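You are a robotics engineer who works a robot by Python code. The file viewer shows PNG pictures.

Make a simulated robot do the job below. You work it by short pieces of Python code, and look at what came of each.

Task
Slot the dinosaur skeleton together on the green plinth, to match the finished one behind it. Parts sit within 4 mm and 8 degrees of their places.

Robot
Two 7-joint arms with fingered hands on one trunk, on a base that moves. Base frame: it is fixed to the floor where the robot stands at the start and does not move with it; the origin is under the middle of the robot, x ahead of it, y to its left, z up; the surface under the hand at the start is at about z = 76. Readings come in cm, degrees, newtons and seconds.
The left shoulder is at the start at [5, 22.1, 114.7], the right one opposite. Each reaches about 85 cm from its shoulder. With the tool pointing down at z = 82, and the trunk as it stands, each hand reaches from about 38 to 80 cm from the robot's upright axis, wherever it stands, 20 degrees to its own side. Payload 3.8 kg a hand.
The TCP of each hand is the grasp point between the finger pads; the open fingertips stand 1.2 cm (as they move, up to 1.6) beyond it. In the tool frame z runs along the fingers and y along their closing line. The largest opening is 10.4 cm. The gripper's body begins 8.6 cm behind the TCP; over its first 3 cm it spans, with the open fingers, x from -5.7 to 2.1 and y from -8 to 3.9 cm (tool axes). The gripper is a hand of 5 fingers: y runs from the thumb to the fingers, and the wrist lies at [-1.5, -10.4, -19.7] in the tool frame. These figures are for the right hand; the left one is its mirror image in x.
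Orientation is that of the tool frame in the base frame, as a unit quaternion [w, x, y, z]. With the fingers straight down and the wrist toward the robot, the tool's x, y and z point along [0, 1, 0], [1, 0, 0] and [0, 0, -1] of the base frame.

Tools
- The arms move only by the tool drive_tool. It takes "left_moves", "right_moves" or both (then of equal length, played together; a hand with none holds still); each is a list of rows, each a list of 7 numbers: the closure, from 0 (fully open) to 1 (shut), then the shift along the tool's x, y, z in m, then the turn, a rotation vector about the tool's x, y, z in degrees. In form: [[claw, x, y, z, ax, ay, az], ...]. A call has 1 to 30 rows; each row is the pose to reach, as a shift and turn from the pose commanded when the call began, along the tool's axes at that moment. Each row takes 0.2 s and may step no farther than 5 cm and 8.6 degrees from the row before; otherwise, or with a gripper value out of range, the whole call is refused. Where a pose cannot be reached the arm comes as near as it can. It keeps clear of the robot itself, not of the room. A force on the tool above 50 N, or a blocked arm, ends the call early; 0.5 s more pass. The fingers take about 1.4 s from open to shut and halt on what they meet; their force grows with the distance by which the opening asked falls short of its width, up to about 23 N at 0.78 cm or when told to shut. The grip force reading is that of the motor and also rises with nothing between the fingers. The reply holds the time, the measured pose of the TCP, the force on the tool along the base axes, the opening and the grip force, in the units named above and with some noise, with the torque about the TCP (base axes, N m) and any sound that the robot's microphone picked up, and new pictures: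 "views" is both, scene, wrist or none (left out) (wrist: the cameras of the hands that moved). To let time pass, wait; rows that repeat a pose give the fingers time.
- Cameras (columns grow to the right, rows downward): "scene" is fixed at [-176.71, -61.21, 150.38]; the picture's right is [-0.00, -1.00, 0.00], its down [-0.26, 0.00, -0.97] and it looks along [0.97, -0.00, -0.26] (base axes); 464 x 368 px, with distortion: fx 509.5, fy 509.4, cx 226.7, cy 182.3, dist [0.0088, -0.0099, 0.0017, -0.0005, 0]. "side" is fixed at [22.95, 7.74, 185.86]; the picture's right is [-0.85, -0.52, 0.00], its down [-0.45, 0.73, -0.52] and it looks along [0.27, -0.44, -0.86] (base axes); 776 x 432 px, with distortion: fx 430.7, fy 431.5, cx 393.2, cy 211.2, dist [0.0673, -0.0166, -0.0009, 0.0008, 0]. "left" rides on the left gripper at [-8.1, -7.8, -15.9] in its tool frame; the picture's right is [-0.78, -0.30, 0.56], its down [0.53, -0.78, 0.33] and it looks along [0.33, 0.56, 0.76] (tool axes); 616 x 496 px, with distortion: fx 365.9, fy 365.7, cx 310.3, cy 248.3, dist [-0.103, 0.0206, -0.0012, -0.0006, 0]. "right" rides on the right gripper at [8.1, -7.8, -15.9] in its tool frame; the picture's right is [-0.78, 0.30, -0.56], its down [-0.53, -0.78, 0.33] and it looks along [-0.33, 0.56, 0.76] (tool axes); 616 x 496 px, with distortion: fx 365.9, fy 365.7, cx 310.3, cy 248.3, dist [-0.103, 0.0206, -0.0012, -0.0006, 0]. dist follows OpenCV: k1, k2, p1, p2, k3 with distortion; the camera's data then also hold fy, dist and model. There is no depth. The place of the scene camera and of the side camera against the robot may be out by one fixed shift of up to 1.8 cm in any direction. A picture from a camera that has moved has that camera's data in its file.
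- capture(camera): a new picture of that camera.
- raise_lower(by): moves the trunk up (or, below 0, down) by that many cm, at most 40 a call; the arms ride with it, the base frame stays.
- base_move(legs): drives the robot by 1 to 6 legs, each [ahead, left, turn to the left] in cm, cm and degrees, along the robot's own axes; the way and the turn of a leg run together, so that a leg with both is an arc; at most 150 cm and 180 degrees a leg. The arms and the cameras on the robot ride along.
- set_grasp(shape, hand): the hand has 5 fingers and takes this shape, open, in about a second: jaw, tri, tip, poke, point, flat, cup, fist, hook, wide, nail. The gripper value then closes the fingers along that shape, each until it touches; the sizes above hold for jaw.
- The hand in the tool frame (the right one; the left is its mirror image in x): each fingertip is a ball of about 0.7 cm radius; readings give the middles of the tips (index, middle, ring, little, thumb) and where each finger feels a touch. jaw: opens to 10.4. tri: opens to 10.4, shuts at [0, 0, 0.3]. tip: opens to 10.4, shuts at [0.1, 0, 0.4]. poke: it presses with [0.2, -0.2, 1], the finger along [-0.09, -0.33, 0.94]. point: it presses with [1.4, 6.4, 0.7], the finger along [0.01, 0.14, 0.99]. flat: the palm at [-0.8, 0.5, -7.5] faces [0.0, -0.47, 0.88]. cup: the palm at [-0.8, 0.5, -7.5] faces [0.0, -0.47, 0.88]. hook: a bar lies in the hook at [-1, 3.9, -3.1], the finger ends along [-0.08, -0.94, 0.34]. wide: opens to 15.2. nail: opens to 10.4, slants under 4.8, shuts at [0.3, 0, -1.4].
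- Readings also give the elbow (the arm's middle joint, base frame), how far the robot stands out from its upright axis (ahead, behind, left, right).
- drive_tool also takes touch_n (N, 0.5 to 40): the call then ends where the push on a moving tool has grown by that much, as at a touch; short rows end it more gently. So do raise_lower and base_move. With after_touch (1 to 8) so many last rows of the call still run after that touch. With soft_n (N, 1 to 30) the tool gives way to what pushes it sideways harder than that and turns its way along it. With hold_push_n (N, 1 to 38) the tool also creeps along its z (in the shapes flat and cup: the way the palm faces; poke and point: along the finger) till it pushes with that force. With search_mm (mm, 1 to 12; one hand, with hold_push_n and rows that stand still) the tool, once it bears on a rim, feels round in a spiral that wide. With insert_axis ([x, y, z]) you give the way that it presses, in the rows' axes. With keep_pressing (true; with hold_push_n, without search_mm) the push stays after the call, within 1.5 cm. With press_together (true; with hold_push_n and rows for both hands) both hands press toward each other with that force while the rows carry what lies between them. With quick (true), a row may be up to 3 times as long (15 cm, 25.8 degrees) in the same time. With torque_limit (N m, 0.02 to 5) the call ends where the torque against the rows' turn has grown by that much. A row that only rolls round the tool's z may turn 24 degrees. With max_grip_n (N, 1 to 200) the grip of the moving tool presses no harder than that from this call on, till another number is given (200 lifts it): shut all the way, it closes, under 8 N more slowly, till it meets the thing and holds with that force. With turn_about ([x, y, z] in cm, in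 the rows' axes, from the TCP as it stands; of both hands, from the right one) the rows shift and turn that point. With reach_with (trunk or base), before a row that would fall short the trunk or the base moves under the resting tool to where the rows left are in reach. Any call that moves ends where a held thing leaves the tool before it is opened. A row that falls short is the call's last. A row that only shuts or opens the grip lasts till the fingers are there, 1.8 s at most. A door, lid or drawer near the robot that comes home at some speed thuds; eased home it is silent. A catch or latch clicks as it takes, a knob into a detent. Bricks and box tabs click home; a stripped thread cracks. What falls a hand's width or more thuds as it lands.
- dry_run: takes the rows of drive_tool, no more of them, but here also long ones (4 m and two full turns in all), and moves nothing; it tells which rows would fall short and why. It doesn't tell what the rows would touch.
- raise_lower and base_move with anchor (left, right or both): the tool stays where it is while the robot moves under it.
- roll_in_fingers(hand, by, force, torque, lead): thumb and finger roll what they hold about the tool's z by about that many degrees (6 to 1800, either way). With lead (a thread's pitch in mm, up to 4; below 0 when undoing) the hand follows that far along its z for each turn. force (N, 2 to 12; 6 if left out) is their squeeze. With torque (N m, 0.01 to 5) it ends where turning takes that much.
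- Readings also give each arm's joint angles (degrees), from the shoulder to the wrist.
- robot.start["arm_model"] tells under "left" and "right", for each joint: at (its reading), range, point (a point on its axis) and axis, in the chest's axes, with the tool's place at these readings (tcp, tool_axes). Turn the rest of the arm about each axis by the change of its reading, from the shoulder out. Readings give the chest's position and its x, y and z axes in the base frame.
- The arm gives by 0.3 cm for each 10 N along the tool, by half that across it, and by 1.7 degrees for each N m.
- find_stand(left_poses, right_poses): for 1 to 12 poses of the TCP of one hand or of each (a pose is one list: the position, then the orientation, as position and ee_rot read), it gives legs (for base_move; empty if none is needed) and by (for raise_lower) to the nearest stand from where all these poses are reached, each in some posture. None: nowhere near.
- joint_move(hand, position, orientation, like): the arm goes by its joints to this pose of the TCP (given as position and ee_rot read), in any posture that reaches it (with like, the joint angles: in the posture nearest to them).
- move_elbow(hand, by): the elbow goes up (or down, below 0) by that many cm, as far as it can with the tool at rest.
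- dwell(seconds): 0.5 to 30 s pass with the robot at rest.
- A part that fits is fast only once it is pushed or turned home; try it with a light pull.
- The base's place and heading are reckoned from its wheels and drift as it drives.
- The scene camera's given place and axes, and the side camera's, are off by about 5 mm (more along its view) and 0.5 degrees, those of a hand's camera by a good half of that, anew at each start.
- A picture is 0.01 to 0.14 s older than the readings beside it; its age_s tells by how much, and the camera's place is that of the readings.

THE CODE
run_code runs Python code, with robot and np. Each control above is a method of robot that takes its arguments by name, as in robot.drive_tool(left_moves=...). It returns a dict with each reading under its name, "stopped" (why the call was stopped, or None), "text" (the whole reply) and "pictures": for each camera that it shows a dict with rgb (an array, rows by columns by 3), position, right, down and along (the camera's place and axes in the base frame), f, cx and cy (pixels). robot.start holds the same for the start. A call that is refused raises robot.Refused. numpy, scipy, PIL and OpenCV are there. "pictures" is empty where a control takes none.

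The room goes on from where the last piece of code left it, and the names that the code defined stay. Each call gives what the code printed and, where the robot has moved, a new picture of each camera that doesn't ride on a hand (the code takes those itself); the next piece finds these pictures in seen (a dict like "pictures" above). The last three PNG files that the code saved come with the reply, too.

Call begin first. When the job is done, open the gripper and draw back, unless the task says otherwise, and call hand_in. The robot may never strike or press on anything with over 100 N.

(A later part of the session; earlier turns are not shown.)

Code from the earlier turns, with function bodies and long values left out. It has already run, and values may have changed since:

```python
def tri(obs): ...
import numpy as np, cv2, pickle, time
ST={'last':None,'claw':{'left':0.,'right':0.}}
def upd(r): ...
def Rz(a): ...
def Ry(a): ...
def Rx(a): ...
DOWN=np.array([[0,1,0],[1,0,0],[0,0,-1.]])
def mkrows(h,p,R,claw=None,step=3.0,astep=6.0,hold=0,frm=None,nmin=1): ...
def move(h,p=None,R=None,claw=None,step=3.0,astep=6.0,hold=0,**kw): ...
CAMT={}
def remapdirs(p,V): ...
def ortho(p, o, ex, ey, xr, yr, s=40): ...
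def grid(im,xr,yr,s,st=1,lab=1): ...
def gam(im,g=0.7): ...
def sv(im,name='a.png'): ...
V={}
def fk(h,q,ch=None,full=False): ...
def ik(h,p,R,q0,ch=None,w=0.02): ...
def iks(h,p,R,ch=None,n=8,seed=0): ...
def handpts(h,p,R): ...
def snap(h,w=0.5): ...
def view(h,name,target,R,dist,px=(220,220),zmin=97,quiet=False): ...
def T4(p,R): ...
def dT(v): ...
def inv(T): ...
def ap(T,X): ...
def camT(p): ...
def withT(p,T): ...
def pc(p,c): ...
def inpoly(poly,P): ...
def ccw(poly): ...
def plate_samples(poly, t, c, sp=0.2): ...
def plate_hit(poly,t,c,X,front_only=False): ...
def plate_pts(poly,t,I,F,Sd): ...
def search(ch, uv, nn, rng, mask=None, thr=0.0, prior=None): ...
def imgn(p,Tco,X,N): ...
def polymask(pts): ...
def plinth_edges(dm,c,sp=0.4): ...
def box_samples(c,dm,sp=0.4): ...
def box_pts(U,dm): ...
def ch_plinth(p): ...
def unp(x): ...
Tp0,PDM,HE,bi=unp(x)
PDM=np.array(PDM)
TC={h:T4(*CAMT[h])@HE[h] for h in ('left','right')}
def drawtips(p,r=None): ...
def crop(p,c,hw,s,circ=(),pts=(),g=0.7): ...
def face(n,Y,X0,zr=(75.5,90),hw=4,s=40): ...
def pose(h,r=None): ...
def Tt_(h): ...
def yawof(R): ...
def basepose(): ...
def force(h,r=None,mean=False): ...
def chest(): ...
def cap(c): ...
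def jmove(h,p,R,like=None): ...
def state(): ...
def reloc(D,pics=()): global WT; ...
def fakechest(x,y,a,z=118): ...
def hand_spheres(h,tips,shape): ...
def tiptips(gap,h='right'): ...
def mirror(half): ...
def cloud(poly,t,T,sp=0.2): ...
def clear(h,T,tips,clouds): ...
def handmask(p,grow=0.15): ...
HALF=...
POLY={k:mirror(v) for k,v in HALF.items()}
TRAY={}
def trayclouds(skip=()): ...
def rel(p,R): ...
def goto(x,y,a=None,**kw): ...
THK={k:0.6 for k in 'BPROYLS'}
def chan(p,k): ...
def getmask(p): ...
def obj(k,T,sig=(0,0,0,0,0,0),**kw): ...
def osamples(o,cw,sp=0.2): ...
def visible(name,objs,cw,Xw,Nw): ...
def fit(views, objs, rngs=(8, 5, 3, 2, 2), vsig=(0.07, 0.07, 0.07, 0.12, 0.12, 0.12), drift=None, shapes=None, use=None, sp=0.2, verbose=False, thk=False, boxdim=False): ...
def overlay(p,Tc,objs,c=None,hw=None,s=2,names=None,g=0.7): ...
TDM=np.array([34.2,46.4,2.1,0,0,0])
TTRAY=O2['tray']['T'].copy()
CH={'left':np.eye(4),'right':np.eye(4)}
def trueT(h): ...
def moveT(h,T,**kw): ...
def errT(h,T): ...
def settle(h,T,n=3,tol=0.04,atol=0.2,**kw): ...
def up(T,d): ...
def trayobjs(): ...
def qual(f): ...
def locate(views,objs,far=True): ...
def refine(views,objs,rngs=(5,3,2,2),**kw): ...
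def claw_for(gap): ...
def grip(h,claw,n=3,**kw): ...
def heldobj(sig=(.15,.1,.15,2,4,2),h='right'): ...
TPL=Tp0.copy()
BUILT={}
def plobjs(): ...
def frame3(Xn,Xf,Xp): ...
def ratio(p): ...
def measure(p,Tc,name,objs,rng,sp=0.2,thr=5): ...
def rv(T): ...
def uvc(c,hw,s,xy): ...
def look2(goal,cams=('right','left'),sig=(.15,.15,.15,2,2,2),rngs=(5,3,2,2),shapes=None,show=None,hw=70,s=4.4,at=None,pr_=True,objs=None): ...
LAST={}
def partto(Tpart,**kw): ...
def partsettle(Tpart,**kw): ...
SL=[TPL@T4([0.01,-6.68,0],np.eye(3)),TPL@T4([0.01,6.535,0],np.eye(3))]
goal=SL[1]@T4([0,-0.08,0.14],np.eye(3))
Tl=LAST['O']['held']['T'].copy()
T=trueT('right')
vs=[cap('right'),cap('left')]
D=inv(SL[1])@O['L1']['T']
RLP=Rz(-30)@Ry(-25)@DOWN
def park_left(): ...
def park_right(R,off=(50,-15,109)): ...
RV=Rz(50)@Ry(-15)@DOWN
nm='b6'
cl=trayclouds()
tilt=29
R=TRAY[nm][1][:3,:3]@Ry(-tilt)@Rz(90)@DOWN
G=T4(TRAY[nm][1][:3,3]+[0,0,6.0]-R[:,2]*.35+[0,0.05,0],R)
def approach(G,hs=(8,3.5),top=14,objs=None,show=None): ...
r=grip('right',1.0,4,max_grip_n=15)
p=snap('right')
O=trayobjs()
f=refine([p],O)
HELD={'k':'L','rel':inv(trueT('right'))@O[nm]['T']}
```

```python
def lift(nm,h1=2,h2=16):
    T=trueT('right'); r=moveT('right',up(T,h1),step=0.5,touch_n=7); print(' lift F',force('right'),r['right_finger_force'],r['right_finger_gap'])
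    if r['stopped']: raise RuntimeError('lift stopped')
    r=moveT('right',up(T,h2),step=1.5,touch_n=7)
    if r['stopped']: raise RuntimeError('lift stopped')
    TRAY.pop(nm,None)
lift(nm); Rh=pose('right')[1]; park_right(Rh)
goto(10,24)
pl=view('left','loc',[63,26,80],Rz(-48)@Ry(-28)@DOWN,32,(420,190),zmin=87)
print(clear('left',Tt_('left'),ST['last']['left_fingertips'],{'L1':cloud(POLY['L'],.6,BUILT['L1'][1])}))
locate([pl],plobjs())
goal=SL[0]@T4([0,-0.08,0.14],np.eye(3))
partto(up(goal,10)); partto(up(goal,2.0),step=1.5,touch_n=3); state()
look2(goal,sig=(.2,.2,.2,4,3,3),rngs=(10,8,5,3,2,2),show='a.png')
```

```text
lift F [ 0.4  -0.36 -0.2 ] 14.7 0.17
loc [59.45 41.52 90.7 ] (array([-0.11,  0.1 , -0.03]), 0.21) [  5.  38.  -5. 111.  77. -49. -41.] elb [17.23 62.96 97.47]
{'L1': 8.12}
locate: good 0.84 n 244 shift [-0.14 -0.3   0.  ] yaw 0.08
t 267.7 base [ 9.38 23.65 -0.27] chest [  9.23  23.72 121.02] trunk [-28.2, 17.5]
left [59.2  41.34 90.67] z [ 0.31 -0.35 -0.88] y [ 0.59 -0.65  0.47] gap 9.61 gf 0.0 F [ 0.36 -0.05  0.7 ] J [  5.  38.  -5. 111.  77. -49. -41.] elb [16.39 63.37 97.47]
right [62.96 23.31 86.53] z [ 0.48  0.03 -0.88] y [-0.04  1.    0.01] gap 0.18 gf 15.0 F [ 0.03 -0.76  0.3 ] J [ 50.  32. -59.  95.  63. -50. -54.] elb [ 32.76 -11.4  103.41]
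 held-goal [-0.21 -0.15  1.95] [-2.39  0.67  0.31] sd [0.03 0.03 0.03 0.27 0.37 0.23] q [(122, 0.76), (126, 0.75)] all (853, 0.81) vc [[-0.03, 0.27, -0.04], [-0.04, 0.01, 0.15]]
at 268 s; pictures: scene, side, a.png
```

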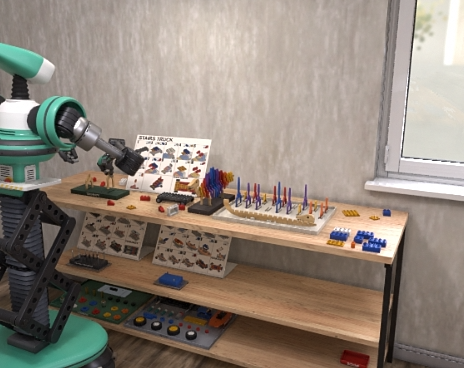

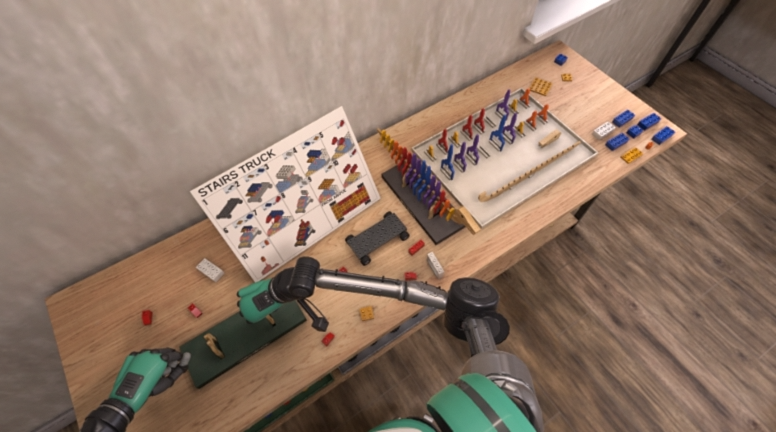

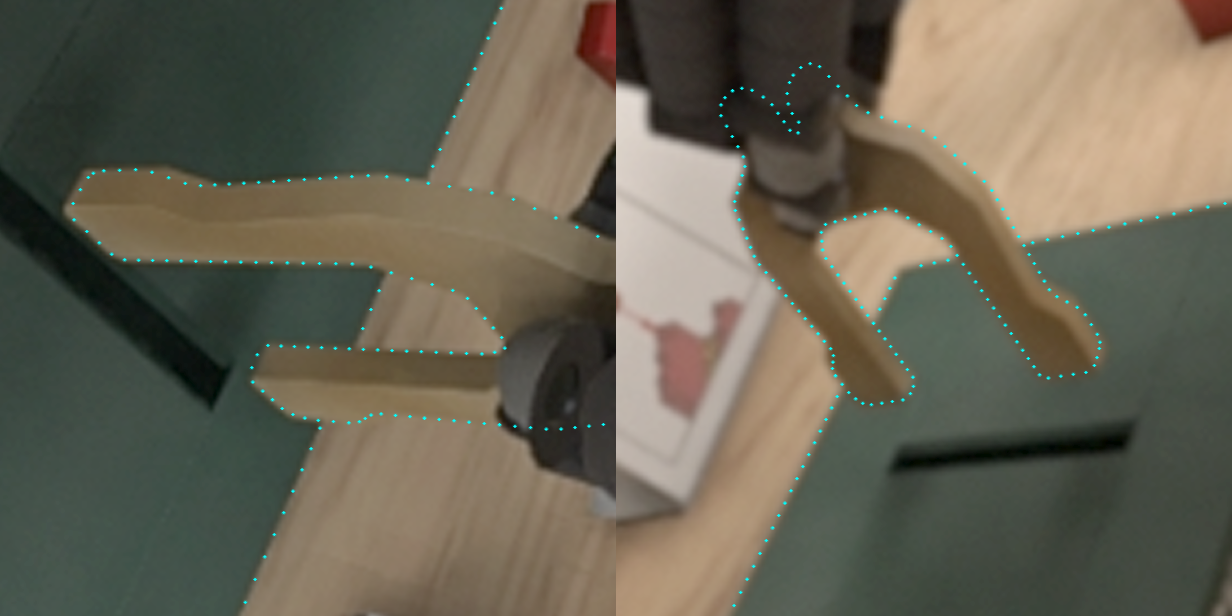

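```python
goal=SL[0]@T4([0,-0.04,0.14],np.eye(3))
partto(up(goal,0.5),step=0.4,astep=1.5,touch_n=3); partsettle(up(goal,0.5)); D=look2(goal); print(partsettle(up(goal,0.5)))
D=look2(goal)
r=partto(up(goal,-0.6),step=0.15,touch_n=3); print(force('right'))
HELD['kw']={'zmin':1.6}
D=look2(goal)
if D[2,3]<-0.3:
    r=partto(up(goal,-1.9),step=0.15,touch_n=6); print(force('right')); HELD['kw']={'zmin':2.0}
D=look2(goal,show='a.png')
```

```text
held-goal [-0.01 -0.06  0.55] [-0.88 -0.04  1.12] sd [0.03 0.02 0.03 0.3  0.37 0.24] q [(123, 0.69), (128, 0.77)] all (854, 0.8) vc [[-0.06, 0.21, -0.07], [-0.04, 0.0, 0.15]]
(array([0.24, 0.04, 0.04]), array([0.34, 0.06, 0.09]))
 held-goal [0.18 0.03 0.56] [ 0.29 -0.    0.16] sd [0.03 0.02 0.03 0.3  0.38 0.24] q [(123, 0.66), (127, 0.75)] all (855, 0.79) vc [[0.15, 0.27, -0.12], [-0.04, 0.0, 0.15]]
STOPPED: stopped in row 6 (right hand): the force on the tool changed by as much as was asked; the commanded pose now lies on the row's line, as far along as the tool got
[0.  0.  0.1]
 held-goal [-0.02 -0.02  0.03] [ 0.15  0.53 -0.06] sd [0.04 0.03 0.04 0.45 0.71 0.28] q [(74, 0.86), (77, 0.81)] all (753, 0.84) vc [[0.14, 0.35, -0.03], [-0.03, 0.0, 0.15]]
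 held-goal [-0.03 -0.02  0.02] [ 0.16  0.77 -0.14] sd [0.04 0.03 0.04 0.45 0.7  0.29] q [(74, 0.85), (77, 0.81)] all (753, 0.82) vc [[0.15, 0.35, -0.03], [-0.04, 0.0, 0.15]]
at 278 s; pictures: scene, side, a.png
```

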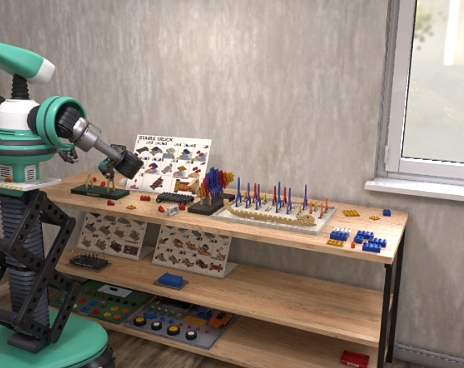

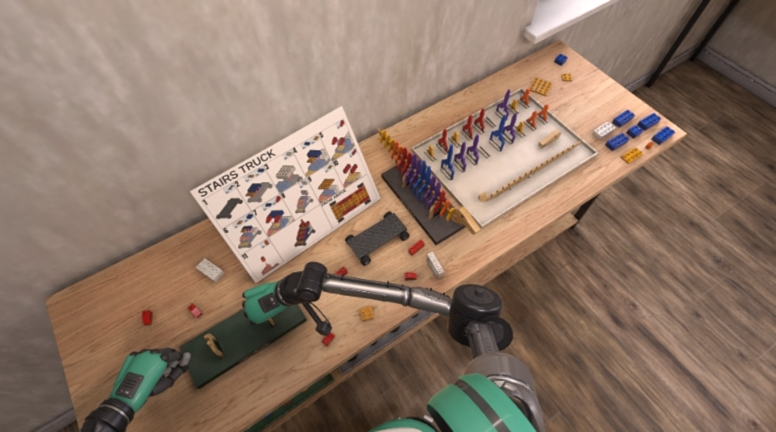

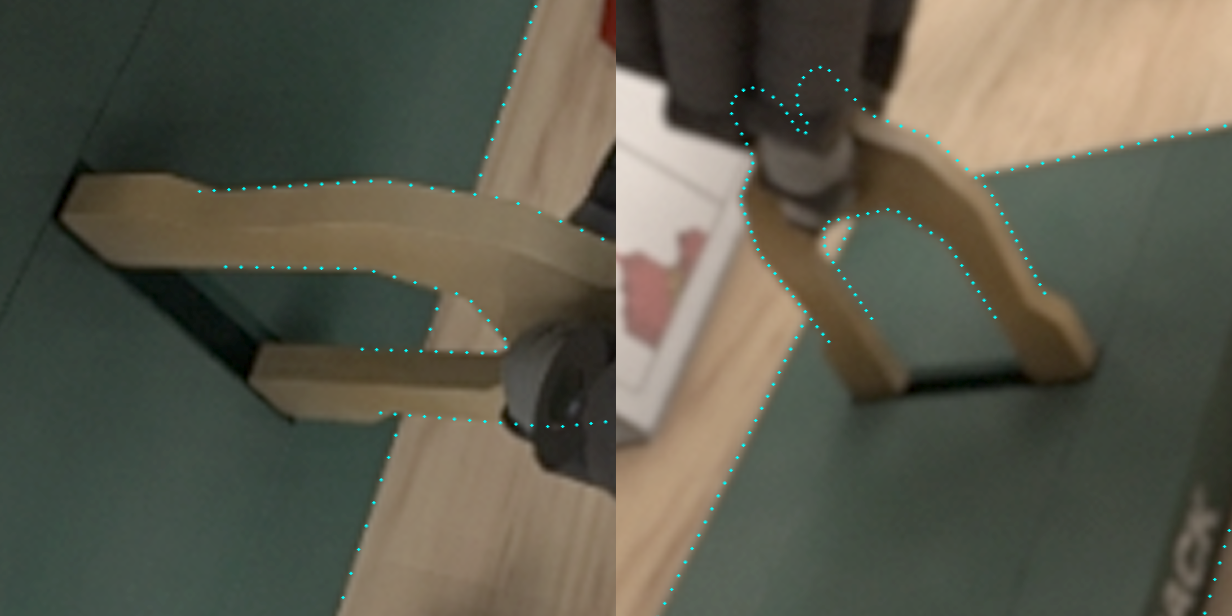

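```python
r=partto(up(goal,-0.6),step=0.1,touch_n=5); print(force('right'))
D=look2(goal)
if D[2,3]<-0.3:
    r=partto(up(goal,-1.9),step=0.15,touch_n=6); print(force('right')); HELD['kw']={'zmin':2.0}
    D=look2(goal)
```

```text
[-1.08 -0.52 -0.2 ]
 held-goal [-0.03 -0.01 -0.57] [ 0.47  0.51 -0.11] sd [0.04 0.03 0.04 0.43 0.68 0.28] q [(75, 0.84), (75, 0.87)] all (753, 0.85) vc [[0.0, 0.32, -0.03], [-0.04, 0.0, 0.15]]
STOPPED: stopped in row 9 (right hand): the force on the tool changed by as much as was asked; the commanded pose now lies on the row's line, as far along as the tool got
[0.37 0.84 2.3 ]
 held-goal [-0.06  0.02 -1.25] [-0.06  0.22 -0.13] sd [0.03 0.02 0.04 0.46 0.67 0.32] q [(66, 0.82), (67, 0.78)] all (738, 0.83) vc [[0.02, 0.32, -0.03], [-0.04, -0.0, 0.15]]
at 283 s; pictures: scene, side
```

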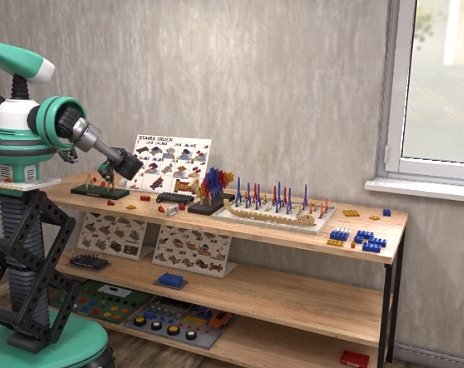

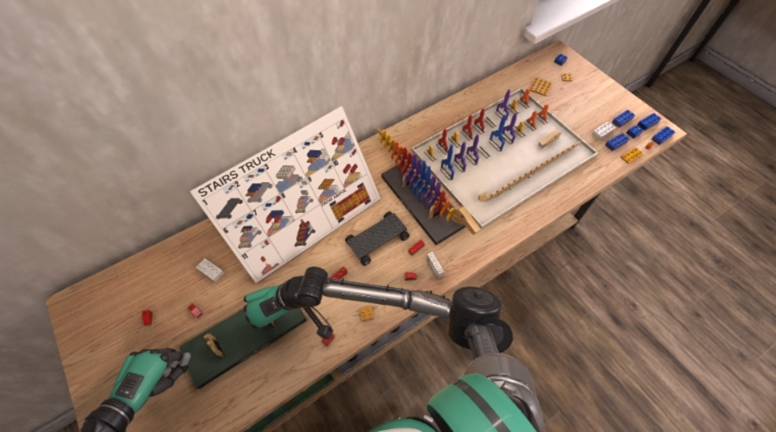

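```python
Tl=LAST['O']['held']['T'].copy()
grip('right',0.8,4); T=trueT('right')
moveT('right',up(T,-T[:3,2]*4+[0,0,2]),step=1,touch_n=4)
upd(robot.dwell(seconds=0.5)); vs=[cap('right'),cap('left')]
O=plobjs(); O['L0']=obj('L',Tl,(.1,.1,.1,2,1,1),zmin=1.6); O['L1']['sig']=np.array([.05,.05,.05,1,1,1]); f=refine(vs,O)
for i in (0,1):
    D=inv(SL[i])@O['L%d'%i]['T']; print(D[:3,3],rv(D)); BUILT['L%d'%i]=('L',O['L%d'%i]['T'],{'zmin':1.6})
move('right',[60,22,92],Ry(-10)@DOWN)
def raw(h,d,n=3,hold=2,**kw):
    R=pose(h)[1]; dl=R.T@np.array(d,float)/100; c=ST['claw'][h]
    rows=[[c]+[float(x) for x in dl*(i/n)]+[0,0,0] for i in range(1,n+1)]
    return upd(robot.drive_tool(**{h+'_moves':rows+[rows[-1]]*hold},**kw))
def vis():
    p=snap('right'); f=fit([p],plobjs(),rngs=(5,3,2,2),vsig=(.2,.2,.2,.3,.3,.3)); return f['Tc'][0]@inv(TC['right'])
A0=vis(); B0=Tt_('right'); cmd=np.zeros(3)
for d in [(0,0,0),(0,0,0),(.1,0,0),(.1,0,0),(.1,0,0),(-.1,0,0),(-.1,0,0),(0,.1,0),(0,.1,0),(0,-.1,0),(0,-.1,0),(0,0,-.5),(0,0,-.5),(0,0,-.5),(0,0,.5),(0,0,.5)]:
    raw('right',d); cmd+=d; A=vis(); B=Tt_('right'); print(cmd,'rep-cmd',B[:3,3]-B0[:3,3]-cmd,rv(B@inv(B0)),'vis-cmd',A[:3,3]-A0[:3,3]-cmd,rv(A@inv(A0)),ST['last']['right_joint angles'],chest()[0])
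```

```text
[-0.06 -0.04 -1.13] [-0.45  0.1  -0.06]
[ 0.01 -0.06 -1.17] [-0.05 -0.38  0.07]
[0. 0. 0.] rep-cmd [-0.01 -0.    0.01] [0. 0. 0.] vis-cmd [ 0. -0. -0.] [-0.03 -0.02  0.03] [30.6, 12.2, -43.5, 111.7, -6.0, -88.3, 45.0] [  9.21  23.72 121.04]
[0. 0. 0.] rep-cmd [-0.01 -0.    0.01] [0. 0. 0.] vis-cmd [ 0.    0.   -0.01] [-0.03 -0.03  0.03] [30.6, 12.2, -43.5, 111.7, -6.0, -88.3, 45.0] [  9.21  23.72 121.04]
[0.1 0.  0. ] rep-cmd [ 0.04  0.02 -0.08] [0. 0. 0.] vis-cmd [ 0.06 -0.04 -0.03] [0.03 0.02 0.05] [30.7, 12.2, -43.4, 111.4, -5.9, -88.1, 44.9] [  9.21  23.72 121.04]
[0.2 0.  0. ] rep-cmd [-0.01  0.05 -0.13] [0. 0. 0.] vis-cmd [ 0.02 -0.02  0.01] [-0.   -0.01  0.04] [30.8, 12.1, -43.4, 111.3, -5.9, -88.1, 44.9] [  9.21  23.72 121.04]
[0.3 0.  0. ] rep-cmd [ 0.1  -0.12 -0.06] [0. 0. 0.] vis-cmd [ 0.07 -0.05 -0.05] [-0.01 -0.06  0.03] [30.9, 12.1, -43.3, 111.0, -5.8, -87.9, 44.8] [  9.21  23.72 121.04]
[0.2 0.  0. ] rep-cmd [ 0.02  0.06 -0.08] [0. 0. 0.] vis-cmd [ 0.05 -0.    0.03] [ 0.03 -0.02  0.06] [30.9, 12.1, -43.4, 111.2, -5.9, -88.1, 44.8] [  9.21  23.72 121.04]
[0.1 0.  0. ] rep-cmd [ 0.04 -0.04  0.01] [0. 0. 0.] vis-cmd [ 0.09 -0.04 -0.  ] [0.03 0.02 0.05] [30.7, 12.2, -43.4, 111.4, -5.9, -88.1, 44.8] [  9.21  23.72 121.04]
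[0.1 0.1 0. ] rep-cmd [ 0.03 -0.1  -0.06] [0. 0. 0.] vis-cmd [ 0.04 -0.03  0.06] [-0.04 -0.07  0.01] [30.8, 12.0, -43.5, 111.4, -6.0, -88.3, 44.9] [  9.21  23.72 121.04]
[0.1 0.2 0. ] rep-cmd [ 0.   -0.07 -0.04] [0. 0. 0.] vis-cmd [ 0.03 -0.05  0.03] [0.01 0.01 0.04] [30.8, 11.9, -43.6, 111.3, -6.1, -88.3, 44.9] [  9.21  23.72 121.04]
[0.1 0.1 0. ] rep-cmd [ 0.17 -0.02 -0.08] [0. 0. 0.] vis-cmd [ 0.09 -0.02 -0.01] [-0.04  0.02  0.02] [30.8, 12.0, -43.5, 111.3, -6.0, -88.1, 44.9] [  9.21  23.72 121.04]
[0.1 0.  0. ] rep-cmd [ 0.03  0.1  -0.09] [0. 0. 0.] vis-cmd [ 0.02  0.03 -0.03] [0.01 0.02 0.05] [30.7, 12.1, -43.5, 111.4, -6.0, -88.1, 44.9] [  9.21  23.72 121.04]
[ 0.1  0.  -0.5] rep-cmd [ 0.01 -0.05 -0.05] [0. 0. 0.] vis-cmd [ 0.01 -0.06 -0.03] [-0.01  0.01  0.04] [30.2, 12.4, -43.5, 111.2, -6.2, -87.4, 45.1] [  9.21  23.72 121.04]
[ 0.1  0.  -1. ] rep-cmd [ 0.07  0.02 -0.06] [0. 0. 0.] vis-cmd [ 0.05 -0.05 -0.03] [-0.   -0.02  0.06] [29.8, 12.5, -43.7, 110.8, -6.5, -86.6, 45.3] [  9.21  23.72 121.04]
[ 0.1  0.  -1.5] rep-cmd [ 0.07 -0.07 -0.08] [0. 0. 0.] vis-cmd [ 0.03 -0.05  0.02] [-0.06 -0.02  0.02] [29.4, 12.6, -43.8, 110.5, -6.7, -86.0, 45.6] [  9.21  23.72 121.04]
[ 0.1  0.  -1. ] rep-cmd [ 0.   -0.05 -0.05] [0. 0. 0.] vis-cmd [ 0.05 -0.06 -0.01] [ 0.02 -0.03  0.05] [29.7, 12.4, -43.6, 110.8, -6.5, -86.6, 45.3] [  9.21  23.72 121.04]
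[ 0.1  0.  -0.5] rep-cmd [ 0.12 -0.17 -0.05] [0. 0. 0.] vis-cmd [ 0.07 -0.03  0.01] [-0.01  0.03  0.03] [30.1, 12.2, -43.4, 111.1, -6.3, -87.4, 44.9] [  9.21  23.72 121.04]
at 318 s; pictures: scene, side
```

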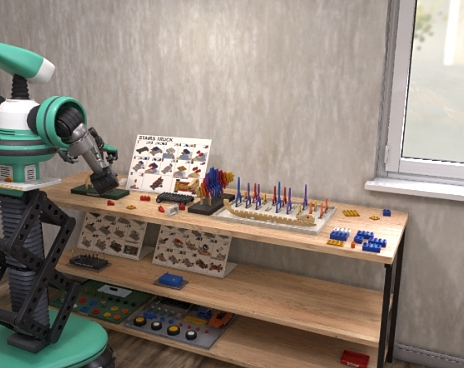

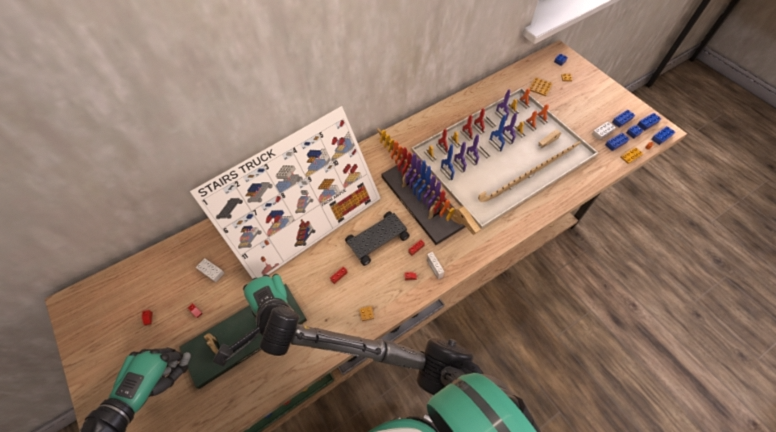

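```python
lib9=r'''
EST={'left':None,'right':None}
_move0=move; _reloc0=reloc; _goto0=goto; _jmove0=jmove
def move(h,*a,**k):
    EST[h]=None; return _move0(h,*a,**k)
def jmove(h,*a,**k):
    EST[h]=None; return _jmove0(h,*a,**k)
def reloc(D,pics=()):
    EST['left']=EST['right']=None; return _reloc0(D,pics)
def goto(*a,**k):
    EST['left']=EST['right']=None; CH['left']=np.eye(4); CH['right']=np.eye(4); return _goto0(*a,**k)
def trueT(h): return EST[h].copy() if EST[h] is not None else CH[h]@Tt_(h)
def moveT(h,T,claw=None,step=3.0,astep=6.0,hold=0,**kw):
    A=trueT(h); rows=mkrows(h,T[:3,3],T[:3,:3],claw,step,astep,hold,frm=(A[:3,3],A[:3,:3]))
    if len(rows)>30:
        n=len(rows)-hold; fr=min(28/n,0.5); M=T4(A[:3,3]+(T[:3,3]-A[:3,3])*fr,A[:3,:3]@cv2.Rodrigues(cv2.Rodrigues(A[:3,:3].T@T[:3,:3])[0]*fr)[0])
        r=moveT(h,M,claw,step,astep,0,**kw)
        return r if r['stopped'] else moveT(h,T,claw,step,astep,hold,**kw)
    if claw is not None: ST['claw'][h]=claw
    r=upd(robot.drive_tool(**{h+'_moves':rows},**kw))
    B=CH[h]@Tt_(h); d=np.linalg.norm(B[:3,3]-T[:3,3]); a=np.linalg.norm(rv(B@inv(T)))
    EST[h]=T.copy() if (not r['stopped'] and d<0.45 and a<1.2) else None
    if not r['stopped'] and (d>0.8 or a>2): print('  ! off target by',round(d,2),round(a,1),r[h+'_joint angles'])
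    return r
def settle(h,T,n=1,tol=0.03,atol=0.15,**kw):
    d,a=errT(h,T)
    if np.abs(d).max()>=tol or np.abs(a).max()>=atol: moveT(h,T,hold=1,step=0.5,astep=2,**kw)
    return d,a
def refine(views,objs,rngs=(5,3,2,2),**kw):
    f=fit(views,objs,rngs=rngs,vsig=kw.pop('vsig',(.2,.2,.15,.25,.25,.25)),**kw)
    for p,Tc in zip(views,f['Tc']):
        h=p['cam']; CH[h]=Tc@inv(camT(p)); p['Tfit']=Tc; EST[h]=Tc@inv(TC[h])
    return f
'''
exec(lib9); open('lib9.py','w').write(lib9)
for hd,yb,xb in ((0,-50,16),(0,-62,16),(20,-55,14),(20,-65,14),(35,-60,12)):
  for lean in (0,20):
    ch=fakechest(xb,yb,hd,121); q=[60,40,-60,70,90,-60,-60]; out=[]
    for yaw in (90,120,150,180):
        R=Rz(yaw)@Rx(-lean*(yaw-90)/90)@DOWN
        q,e,m=ik('right',np.array([60.7,-58,79.+(180-yaw)/6]),R,q,ch); 
    print(hd,yb,lean,R[:,2],np.round(q),round(e,2),round(m),fk('right',q,ch,True)[2][3])
park_left(); park_right(RV); goto(10,-55)
```

```text
0 -50 0 [ 0.  0. -1.] [  75.   13.  -96.   54.  105.  -98. -139.] 0.01 17 [ 47.04 -75.73 110.31]
0 -50 20 [ 0.    0.34 -0.94] [  68.   23.  -84.   60.  107.  -95. -152.] 0.01 20 [ 44.99 -80.6  108.19]
0 -62 0 [ 0.  0. -1.] [  71.  -16.  -86.   19.   94. -102. -144.] 0.13 7 [ 44.8  -73.19 109.81]
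0 -62 20 [ 0.    0.34 -0.94] [  68.    2.  -82.   43.  104.  -93. -148.] 0.01 22 [ 46.09 -82.43 107.68]
20 -55 0 [ 0.  0. -1.] [  71.   36.  -90.   71.  106.  -92. -128.] 0.0 23 [ 51.98 -80.58 110.45]
20 -55 20 [ 0.    0.34 -0.94] [  59.   45.  -73.   76.  107.  -88. -143.] 0.01 27 [ 49.07 -85.71 107.9 ]
20 -65 0 [ 0.  0. -1.] [  72.   18.  -88.   53.  106.  -94. -126.] 0.01 21 [ 52.02 -81.12 109.34]
20 -65 20 [ 0.    0.34 -0.94] [  62.   29.  -74.   65.  105.  -87. -138.] 0.01 28 [ 50.76 -87.72 106.71]
35 -60 0 [ 0.  0. -1.] [  65.   51.  -83.   77.  107.  -89. -123.] 0.0 26 [ 54.6  -82.39 110.59]
35 -60 20 [ 0.    0.34 -0.94] [  45.   58.  -59.   83.  108.  -84. -139.] 0.0 31 [ 51.5  -87.8  108.06]
at 330 s; pictures: scene, side
```

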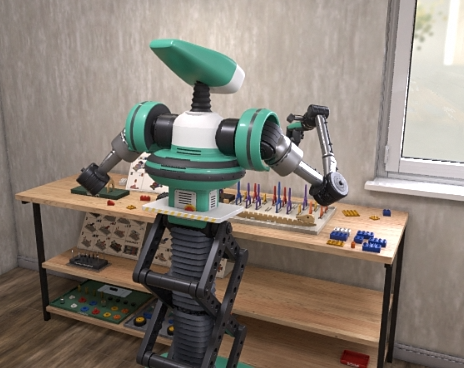

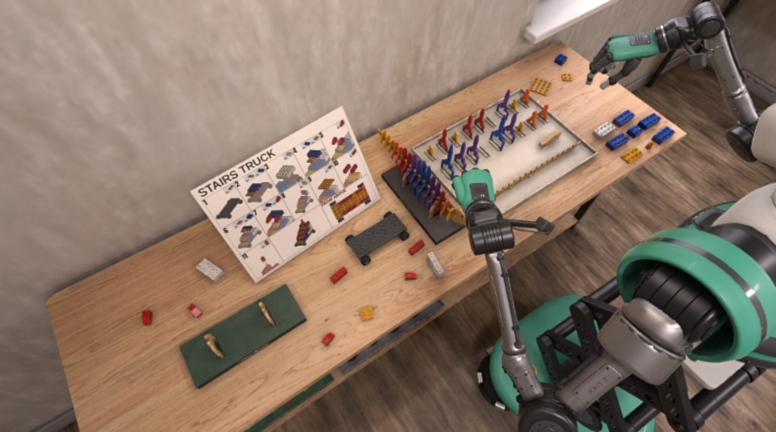

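```python
goto(0,-48)
p=view('right','loc',[72,-58,80],Rz(40)@Ry(-20)@DOWN,38,(200,215),zmin=94)
locate([p],trayobjs()); V['sp0']=p
view('right','sp1',[61,-50,79],Rz(15)@Ry(-38)@DOWN,30,(190,215),zmin=84)
view('right','sp2',[61,-61,79],Rz(15)@Ry(-38)@DOWN,30,(190,215),zmin=84)
view('right','sp3',[61,-74,79],Rz(15)@Ry(-38)@DOWN,30,(190,215),zmin=84)
view('right','sp4',[63,-72,79],Rz(45)@Ry(-15)@DOWN,28,(190,215),zmin=90)
state()
ims=[]
for n in ('sp1','sp2','sp3'):
    p=V[n]; f=fit([p],trayobjs(),rngs=(5,3,2,2),vsig=(.2,.2,.15,.25,.25,.25)); print(qual(f),f['x']); p.update(withT(p,f['Tc'][0]))
    ims.append(grid(gam(ortho(p,[60.4,-60,0],-Rz(1.35)[:,1],[0,0,1],(-22,24),(75.5,85),32),0.8),(-22,24),(75.5,85),32,1,2))
sv(np.vstack(ims))
```

```text
loc [ 63.27 -73.53  96.99] (array([-0.01, -0.08,  0.17]), 0.16) [ 41.  32. -10.  80.  68. -66. -38.] elb [ 20.17 -85.73 102.06]
locate: good 0.88 n 796 shift [-0.22  0.13  0.  ] yaw -0.07
sp1 [ 51.4  -60.1   88.48] (array([-0.06,  0.16,  0.03]), 0.34) [ -6.   9. -10. 118.  11. -30.  -4.] elb [  1.05 -73.92  91.54]
sp2 [ 51.4  -71.1   88.48] (array([ 0.07,  0.06, -0.02]), 0.29) [ -9.  32.  -3. 116.  30. -22.   0.] elb [  0.6  -85.37  95.89]
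sp3 [ 51.4  -84.1   88.48] (array([ 0.02, -0.02,  0.08]), 0.53) [-15.  66.  -3. 105.  55.   1.   6.] elb [  1.93 -96.58 108.51]
sp4 [ 62.4  -82.96  92.52] (array([-0.07,  0.08,  0.06]), 0.46) [  93.   56. -111.   60.  -25.   42.  104.] elb [ 21.88 -93.31 118.84]
t 343.0 base [ -0.37 -47.84  -0.64] chest [ -0.73 -47.56 120.85] trunk [-28.1, 17.5]
left [ 41.57 -19.94 105.85] z [ 0.36 -0.22 -0.91] y [ 0.78 -0.47  0.42] gap 9.61 gf 0.1 F [ 0.08 -0.4  -0.2 ] J [-12.  44.  34. 137.  76. -66. -12.] elb [  0.35  -3.68 100.94]
right [ 62.32 -82.88  92.58] z [ 0.19  0.18 -0.96] y [0.68 0.69 0.26] gap 2.06 gf 0.0 F [0.37 0.62 0.3 ] J [  93.   56. -111.   60.  -25.   42.  104.] elb [ 21.43 -92.69 118.84]
(1204, 0.89) {('v', 0): array([ 0.05, -0.02, -0.16,  0.22, -0.02,  0.06])}
(1513, 0.91) {('v', 0): array([ 0.12,  0.05, -0.25,  0.23,  0.04,  0.07])}
(1575, 0.95) {('v', 0): array([-0.02, -0.34, -0.06,  0.15,  0.  ,  0.08])}
at 343 s; pictures: scene, side, a.png
```

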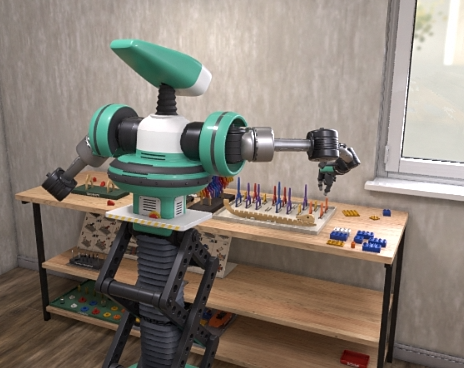

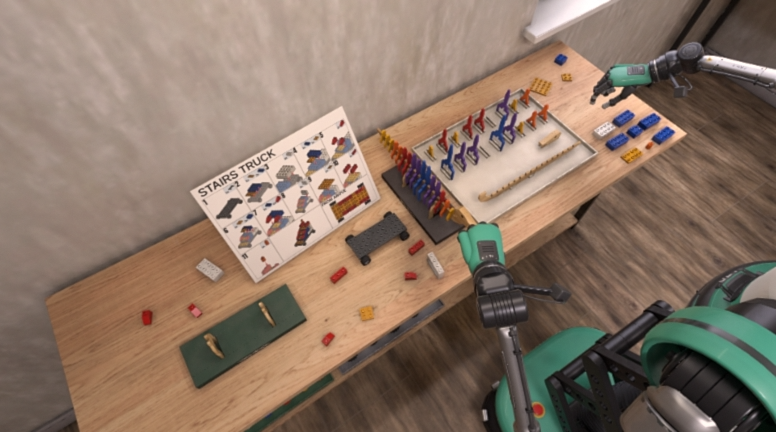

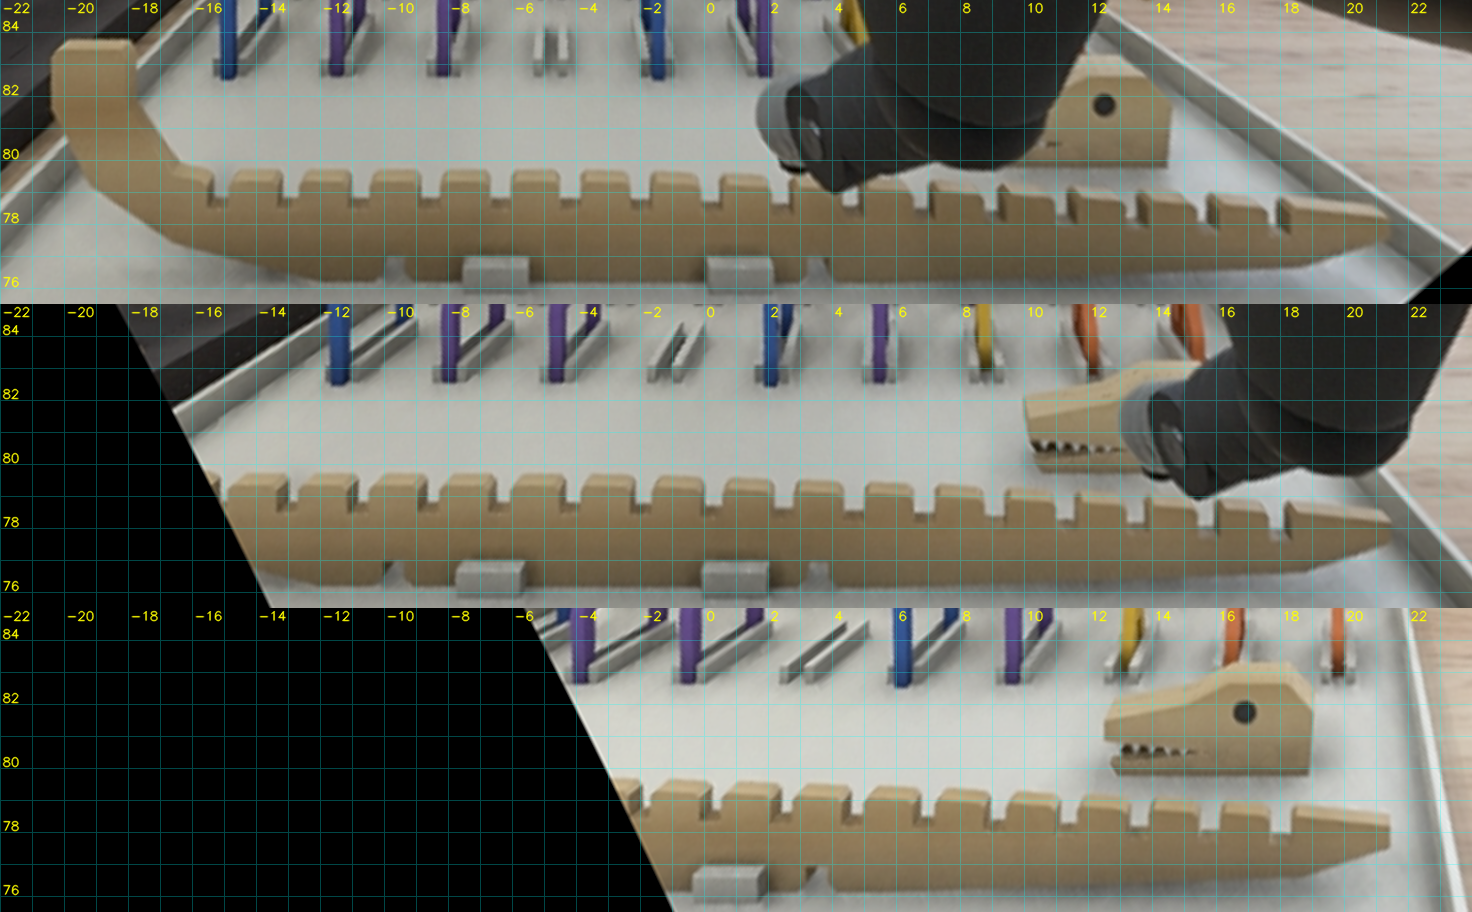

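```python
ims=[]
for n,xr in (('sp1',(-21.5,-7.5)),('sp2',(-5,9)),('sp3',(8,22))):
    ims.append(grid(gam(ortho(V[n],[60.4,-60,0],-Rz(1.35)[:,1],[0,0,1],xr,(75.8,84.2) if n=='sp1' else (75.8,80.2),90),0.8),xr,(75.8,84.2) if n=='sp1' else (75.8,80.2),90,1,1)[:,:1260])
sv(np.vstack(ims))
```

```text
at 343 s; pictures: a.png
```

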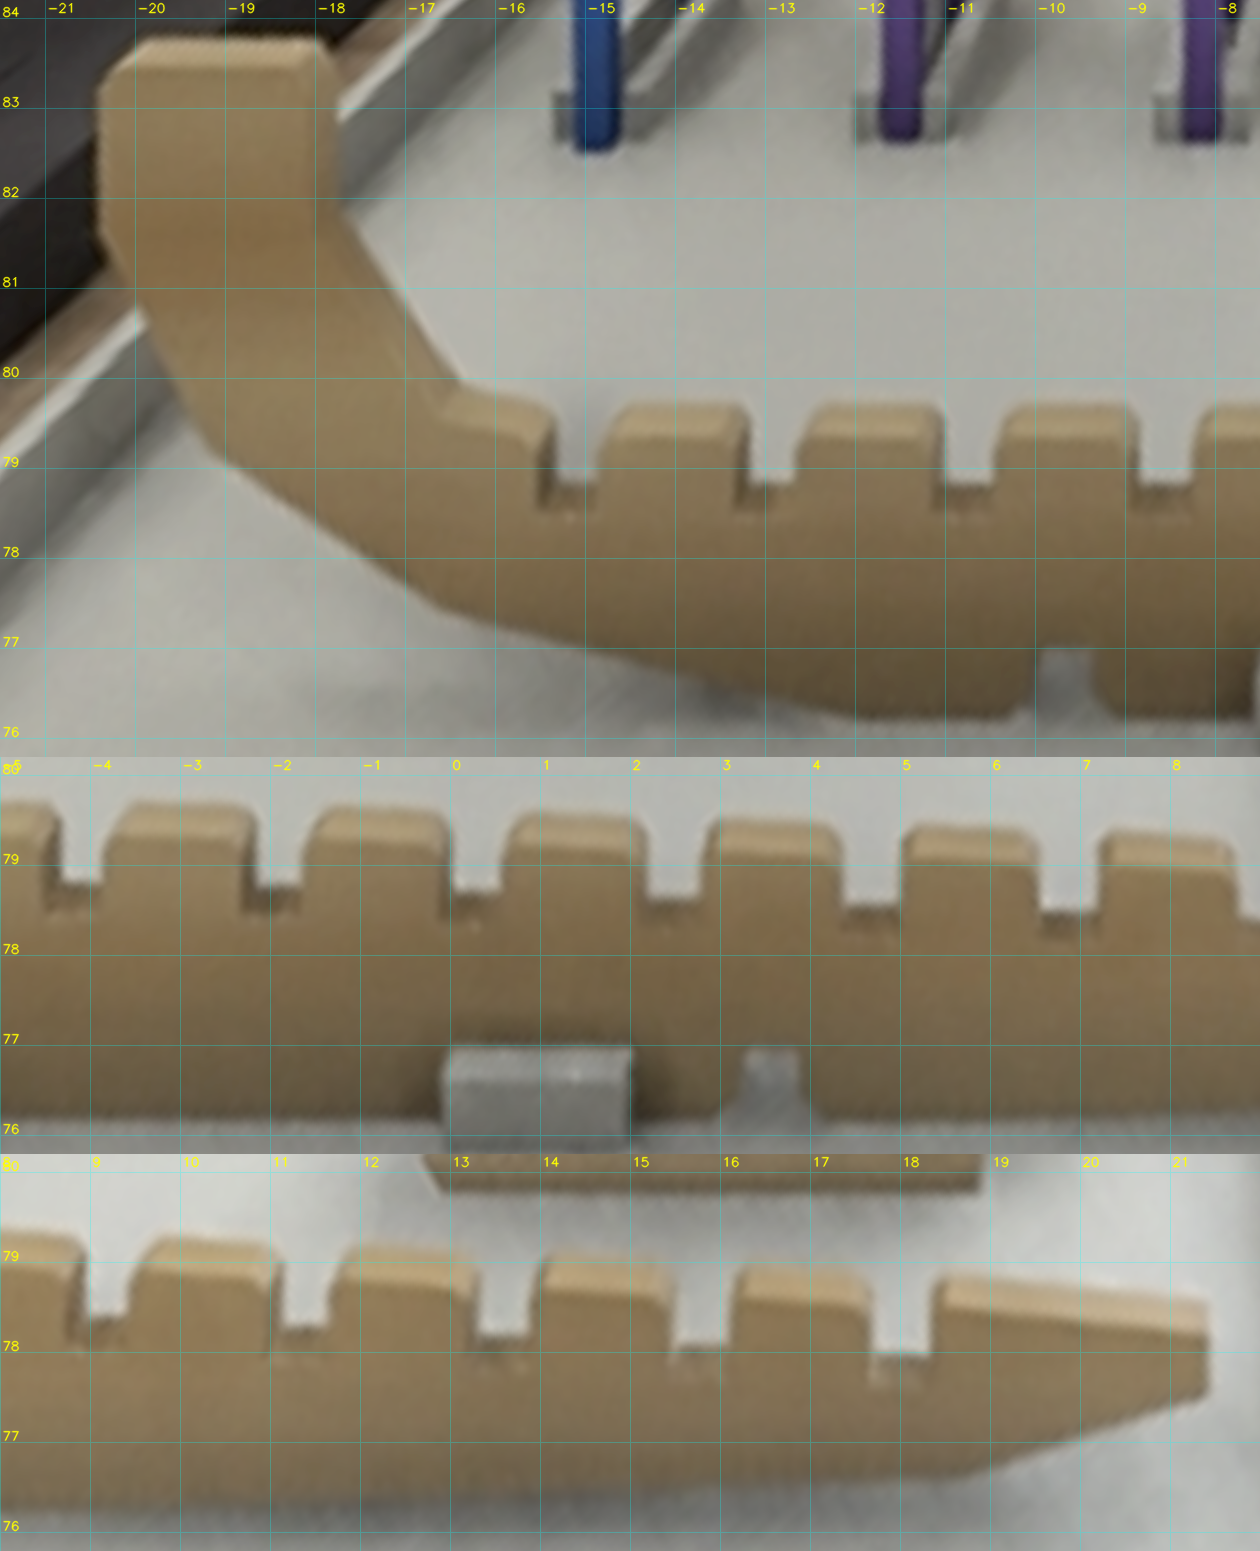

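```python
u0=-3.1; z0=76.2
NU=np.array([-15.2+2.205*i for i in range(16)])
topz=lambda u: np.interp(u,[-16.6,-15.5,-4.5,2,8.5,18.3,21.4],[79.5,79.38,79.35,79.2,78.98,78.5,78.2])
pts=[(-20.4,81.6),(-19.2,79.2),(-16.6,77.45),(-12.0,76.2)]
for u in (-9.7,3.52): pts+=[(u-.58,76.2),(u-.33,76.55),(u-.33,77.0),(u+.33,77.0),(u+.33,76.55),(u+.58,76.2)]
pts+=[(6.5,76.2),(13,76.35),(18.7,76.65),(21.4,77.5),(21.4,78.2)]
NIDX=[]
for u in NU[::-1]:
    t=topz(u); NIDX.append(len(pts)); pts+=[(u+.46,t),(u+.33,t-.2),(u+.33,t-.88),(u-.33,t-.88),(u-.33,t-.2),(u-.46,t)]
NIDX=NIDX[::-1]
pts+=[(-16.65,79.5),(-17.95,81.6),(-17.95,83.1),(-18.2,83.45),(-20.15,83.45),(-20.4,83.1)]
POLY['S']=np.array(pts)-[u0,z0]
RS=Rz(1.35)@np.array([[0,1,0],[-1,0,0],[0,0,1.]])
TS=T4(np.array([60.4+.27,-60,z0])+RS[:,0]*u0,RS)
svs=[V[n] for n in ('sp0','sp1','sp2','sp3','sp4','t4','t2','s0','s5')]
for p in svs: p['grp']=0
O=trayobjs(); O['S']=obj('S',TS,(.2,.3,.15,1,.1,.5),zmin=-1)
f=fit(svs,O,rngs=(5,4,3),vsig=(.15,.15,.15,.2,.2,.2),verbose=True,sp=0.3)
f=fit(svs,O,rngs=(3,3,2,2),vsig=(.15,.15,.15,.2,.2,.2),shapes={'S':0.06},verbose=True,sp=0.15)
TS=O['S']['T'].copy(); print(TS[:3,3],rv(TS@inv(T4([0,0,0],RS))),[f['q'].get((i,'S')) for i in range(len(svs))])
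for p,Tc in zip(svs,f['Tc']): p.update(withT(p,Tc))
PS=POLY['S']
for i,j in enumerate(NIDX): print(i+1,np.round(PS[j:j+6,0].mean(),2),'w',np.round(PS[j+1:j+3,0].mean()-PS[j+3:j+5,0].mean(),2),'mouth',np.round(PS[j,0]-PS[j+5,0],2),'bottom',np.round(PS[j+2:j+4,1].mean(),2),'top',np.round(PS[[j,j+5],1].mean(),2))
print(np.round(PS[:21],2).tolist(),np.round(PS[-6:],2).tolist())
Xa,e=tri([(V['t2'],(209/2,703/2)),(V['t4'],(521/2,669/2))]); print('skull nose',Xa,e)
ims=[grid(gam(ortho(V[n],[68.1,-76,0],-Rz(1.35)[:,1],[0,0,1],(-6,6),(75.5,82.5),55),0.8),(-6,6),(75.5,82.5),55,1,1) for n in ('sp3','sp4')]
sv(np.hstack(ims))
```

```text
rng 5 n 11171 med 0.16 inl 0.96
rng 4 n 11173 med 0.17 inl 0.96
rng 3 n 11141 med 0.17 inl 0.97
rng 3 n 20622 med 0.14 inl 0.97
rng 3 n 20601 med 0.15 inl 0.98
rng 2 n 20544 med 0.15 inl 0.98
rng 2 n 20540 med 0.15 inl 0.98
[ 60.56 -56.92  76.24] [-0.08  0.31 -0.14] [(667, 0.94), (779, 0.88), (654, 0.94), (418, 0.96), (620, 0.94), (634, 0.94), (512, 0.92), (262, 0.95), (237, 0.99)]
1 -12.11 w 0.7 mouth 0.94 bottom 2.29 top 3.18
2 -9.91 w 0.71 mouth 0.94 bottom 2.28 top 3.18
3 -7.71 w 0.7 mouth 0.95 bottom 2.27 top 3.18
4 -5.5 w 0.7 mouth 0.95 bottom 2.26 top 3.17
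5 -3.3 w 0.7 mouth 0.94 bottom 2.25 top 3.16
6 -1.09 w 0.7 mouth 0.96 bottom 2.25 top 3.17
7 1.12 w 0.7 mouth 0.96 bottom 2.2 top 3.13
8 3.33 w 0.7 mouth 0.96 bottom 2.14 top 3.06
9 5.53 w 0.7 mouth 0.97 bottom 2.07 top 2.99
10 7.74 w 0.7 mouth 0.97 bottom 2.0 top 2.92
11 9.96 w 0.69 mouth 0.97 bottom 1.92 top 2.85
12 12.17 w 0.7 mouth 0.98 bottom 1.84 top 2.76
13 14.39 w 0.7 mouth 0.97 bottom 1.74 top 2.66
14 16.6 w 0.7 mouth 0.97 bottom 1.63 top 2.55
15 18.81 w 0.7 mouth 0.94 bottom 1.53 top 2.44
16 21.02 w 0.71 mouth 0.96 bottom 1.43 top 2.34
[[-17.34, 5.39], [-16.12, 2.99], [-13.5, 1.23], [-8.91, 0.02], [-7.19, 0.05], [-6.94, 0.35], [-6.93, 0.8], [-6.28, 0.79], [-6.26, 0.35], [-6.01, 0.04], [6.05, 0.01], [6.3, 0.34], [6.28, 0.79], [6.96, 0.78], [6.98, 0.35], [7.23, -0.01], [9.6, 0.02], [16.1, 0.22], [21.79, 0.47], [24.46, 1.36], [24.5, 2.05]] [[-13.54, 3.35], [-14.92, 5.38], [-14.88, 6.9], [-15.11, 7.3], [-17.1, 7.32], [-17.36, 6.92]]
skull nose [ 67.38 -70.81  77.98] [array([ 0.1, -0.3]), array([0. , 0.2])]
at 343 s; pictures: a.png
```

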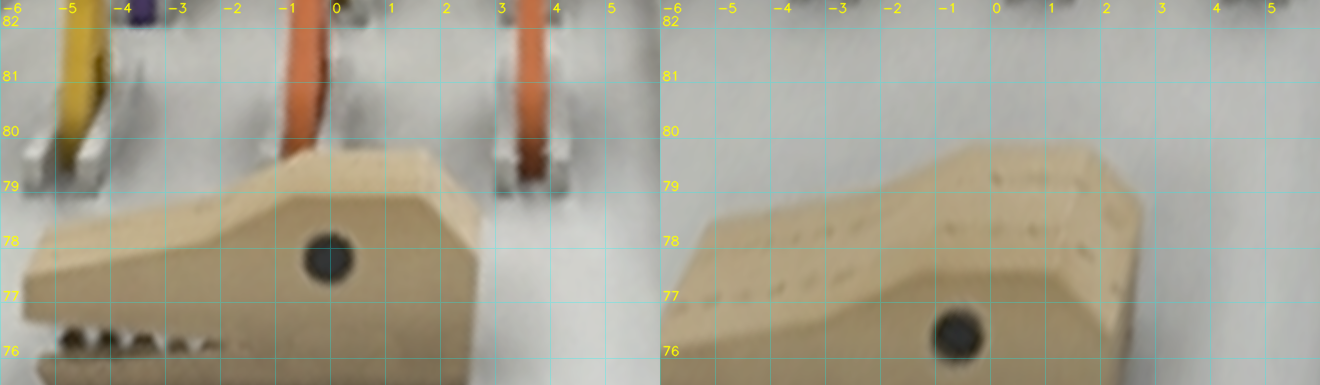

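```python
pickle.dump((POLY,HALF,THK,TRAY,BUILT,TS,TPL,SL,TTRAY,TDM,PDM,HE,CAMT,NIDX),open('state.pkl','wb'))
P_=POLY['S']; cr=P_[:,0]*np.roll(P_[:,1],-1)-np.roll(P_[:,0],-1)*P_[:,1]; A=cr.sum()/2; cm=((P_+np.roll(P_,-1,0))*cr[:,None]).sum(0)/(6*A); print('area',A,'com',cm)
TRAY['S']=['S',TS]
def trayobjs():
    o={n:obj(k,T,zmin=1.2 if k not in 'SK' else -1) for n,(k,T) in TRAY.items()}; o['tray']=obj('tray',TTRAY,w=0.3); return o
move('right',[55,-75,106],pose('right')[1])
R=Rz(70)@Ry(-10)@DOWN; p=np.array([52,-62,106.])
q,e,m=ik('right',p,R,[50,50,-50,100,90,-50,-40]); print(q,e,m)
r=jmove('right',p,R,like=q)
upd(robot.set_grasp(shape='tri',hand='right')); grip('right',0.72,3); print(ST['last']['right_fingertips'],ST['last']['right_finger_gap'])
goto(16,-48); state()
p=view('right','loc',[72,-56,80],Rz(70)@Ry(-10)@DOWN,34,(200,215),zmin=94)
locate([p],trayobjs())
R=Rz(181.3)@Rx(-8)@DOWN; print(R[:,2])
G=T4(ap(TS,[1.1,0,1.55])-R[:,2]*.35,R)
cl=trayclouds()
for d in (0,3,6,10): print(d,clear('right',up(G,d),ST['last']['right_fingertips'],cl),ik('right',G[:3,3]+[0,0,d],R,[70,20,-90,60,105,-95,-145]))
```

```text
area 102.10218174015894 com [1.43 1.86]
[ 68.88  51.44 -51.46  95.32 101.4  -69.28 -34.89] 0.0011128786266631444 45.72391908432476
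[[0.95, 2.08, 0.45], [-0.88, 2.2, 0.34], [-2.48, -0.73, -5.57], [-3.57, -0.82, -6.2], [-0.01, -2.25, 0.29]] 2.82
t 354.1 base [ 15.68 -47.63  -0.64] chest [ 15.37 -47.58 121.1 ] trunk [-28.3, 17.4]
left [ 57.89 -20.08 105.83] z [ 0.36 -0.22 -0.91] y [ 0.78 -0.46  0.42] gap 9.61 gf 0.0 F [-0.49 -0.13  0.1 ] J [-12.  44.  34. 137.  75. -66. -12.] elb [ 16.56  -4.2  100.99]
right [ 68.16 -62.14 105.92] z [ 0.06  0.17 -0.98] y [0.34 0.92 0.18] gap 2.85 gf 0.0 F [ 0.62 -0.14  0.  ] J [ 68.  51. -50.  96. 101. -70. -35.] elb [ 37.87 -90.97 113.65]
loc [ 74.05 -69.28  96.03] (array([0.04, 0.02, 0.03]), 0.16) [ 62.  46. -49.  72. 102. -70. -58.] elb [ 39.27 -89.9  110.63]
locate: good 0.9 n 977 shift [ 0.21 -0.01  0.  ] yaw -0.01
[-0.    0.14 -0.99]
0 {'S': 1.19, 'f5': 3.41, 'f6': 6.35, 'f3': 7.67} (array([  71.71,   18.33,  -92.09,   55.44,  104.21,  -96.55, -147.95]), np.float64(0.008255571341974445), np.float64(18.454084954323875))
3 {'S': 1.58, 'f5': 5.23, 'f6': 8.37, 'f3': 9.41} (array([  75.3 ,   20.86,  -93.33,   60.66,  107.36,  -97.5 , -145.04]), np.float64(0.007563060554454511), np.float64(17.50381358254296))
6 {'S': 3.92, 'f5': 7.49, 'f6': 10.61, 'f3': 11.58} (array([  78.93,   22.86,  -94.31,   64.84,  110.4 ,  -98.57, -142.57]), np.float64(0.0072417463016632875), np.float64(16.43043706293696))
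10 {'S': 7.71, 'f5': 10.64, 'f6': 12.54, 'f3': 13.34} (array([  83.76,   24.88,  -95.31,   69.13,  114.37, -100.2 , -139.81]), np.float64(0.00714372955037653), np.float64(14.801618250159194))
at 357 s; pictures: scene, side
```

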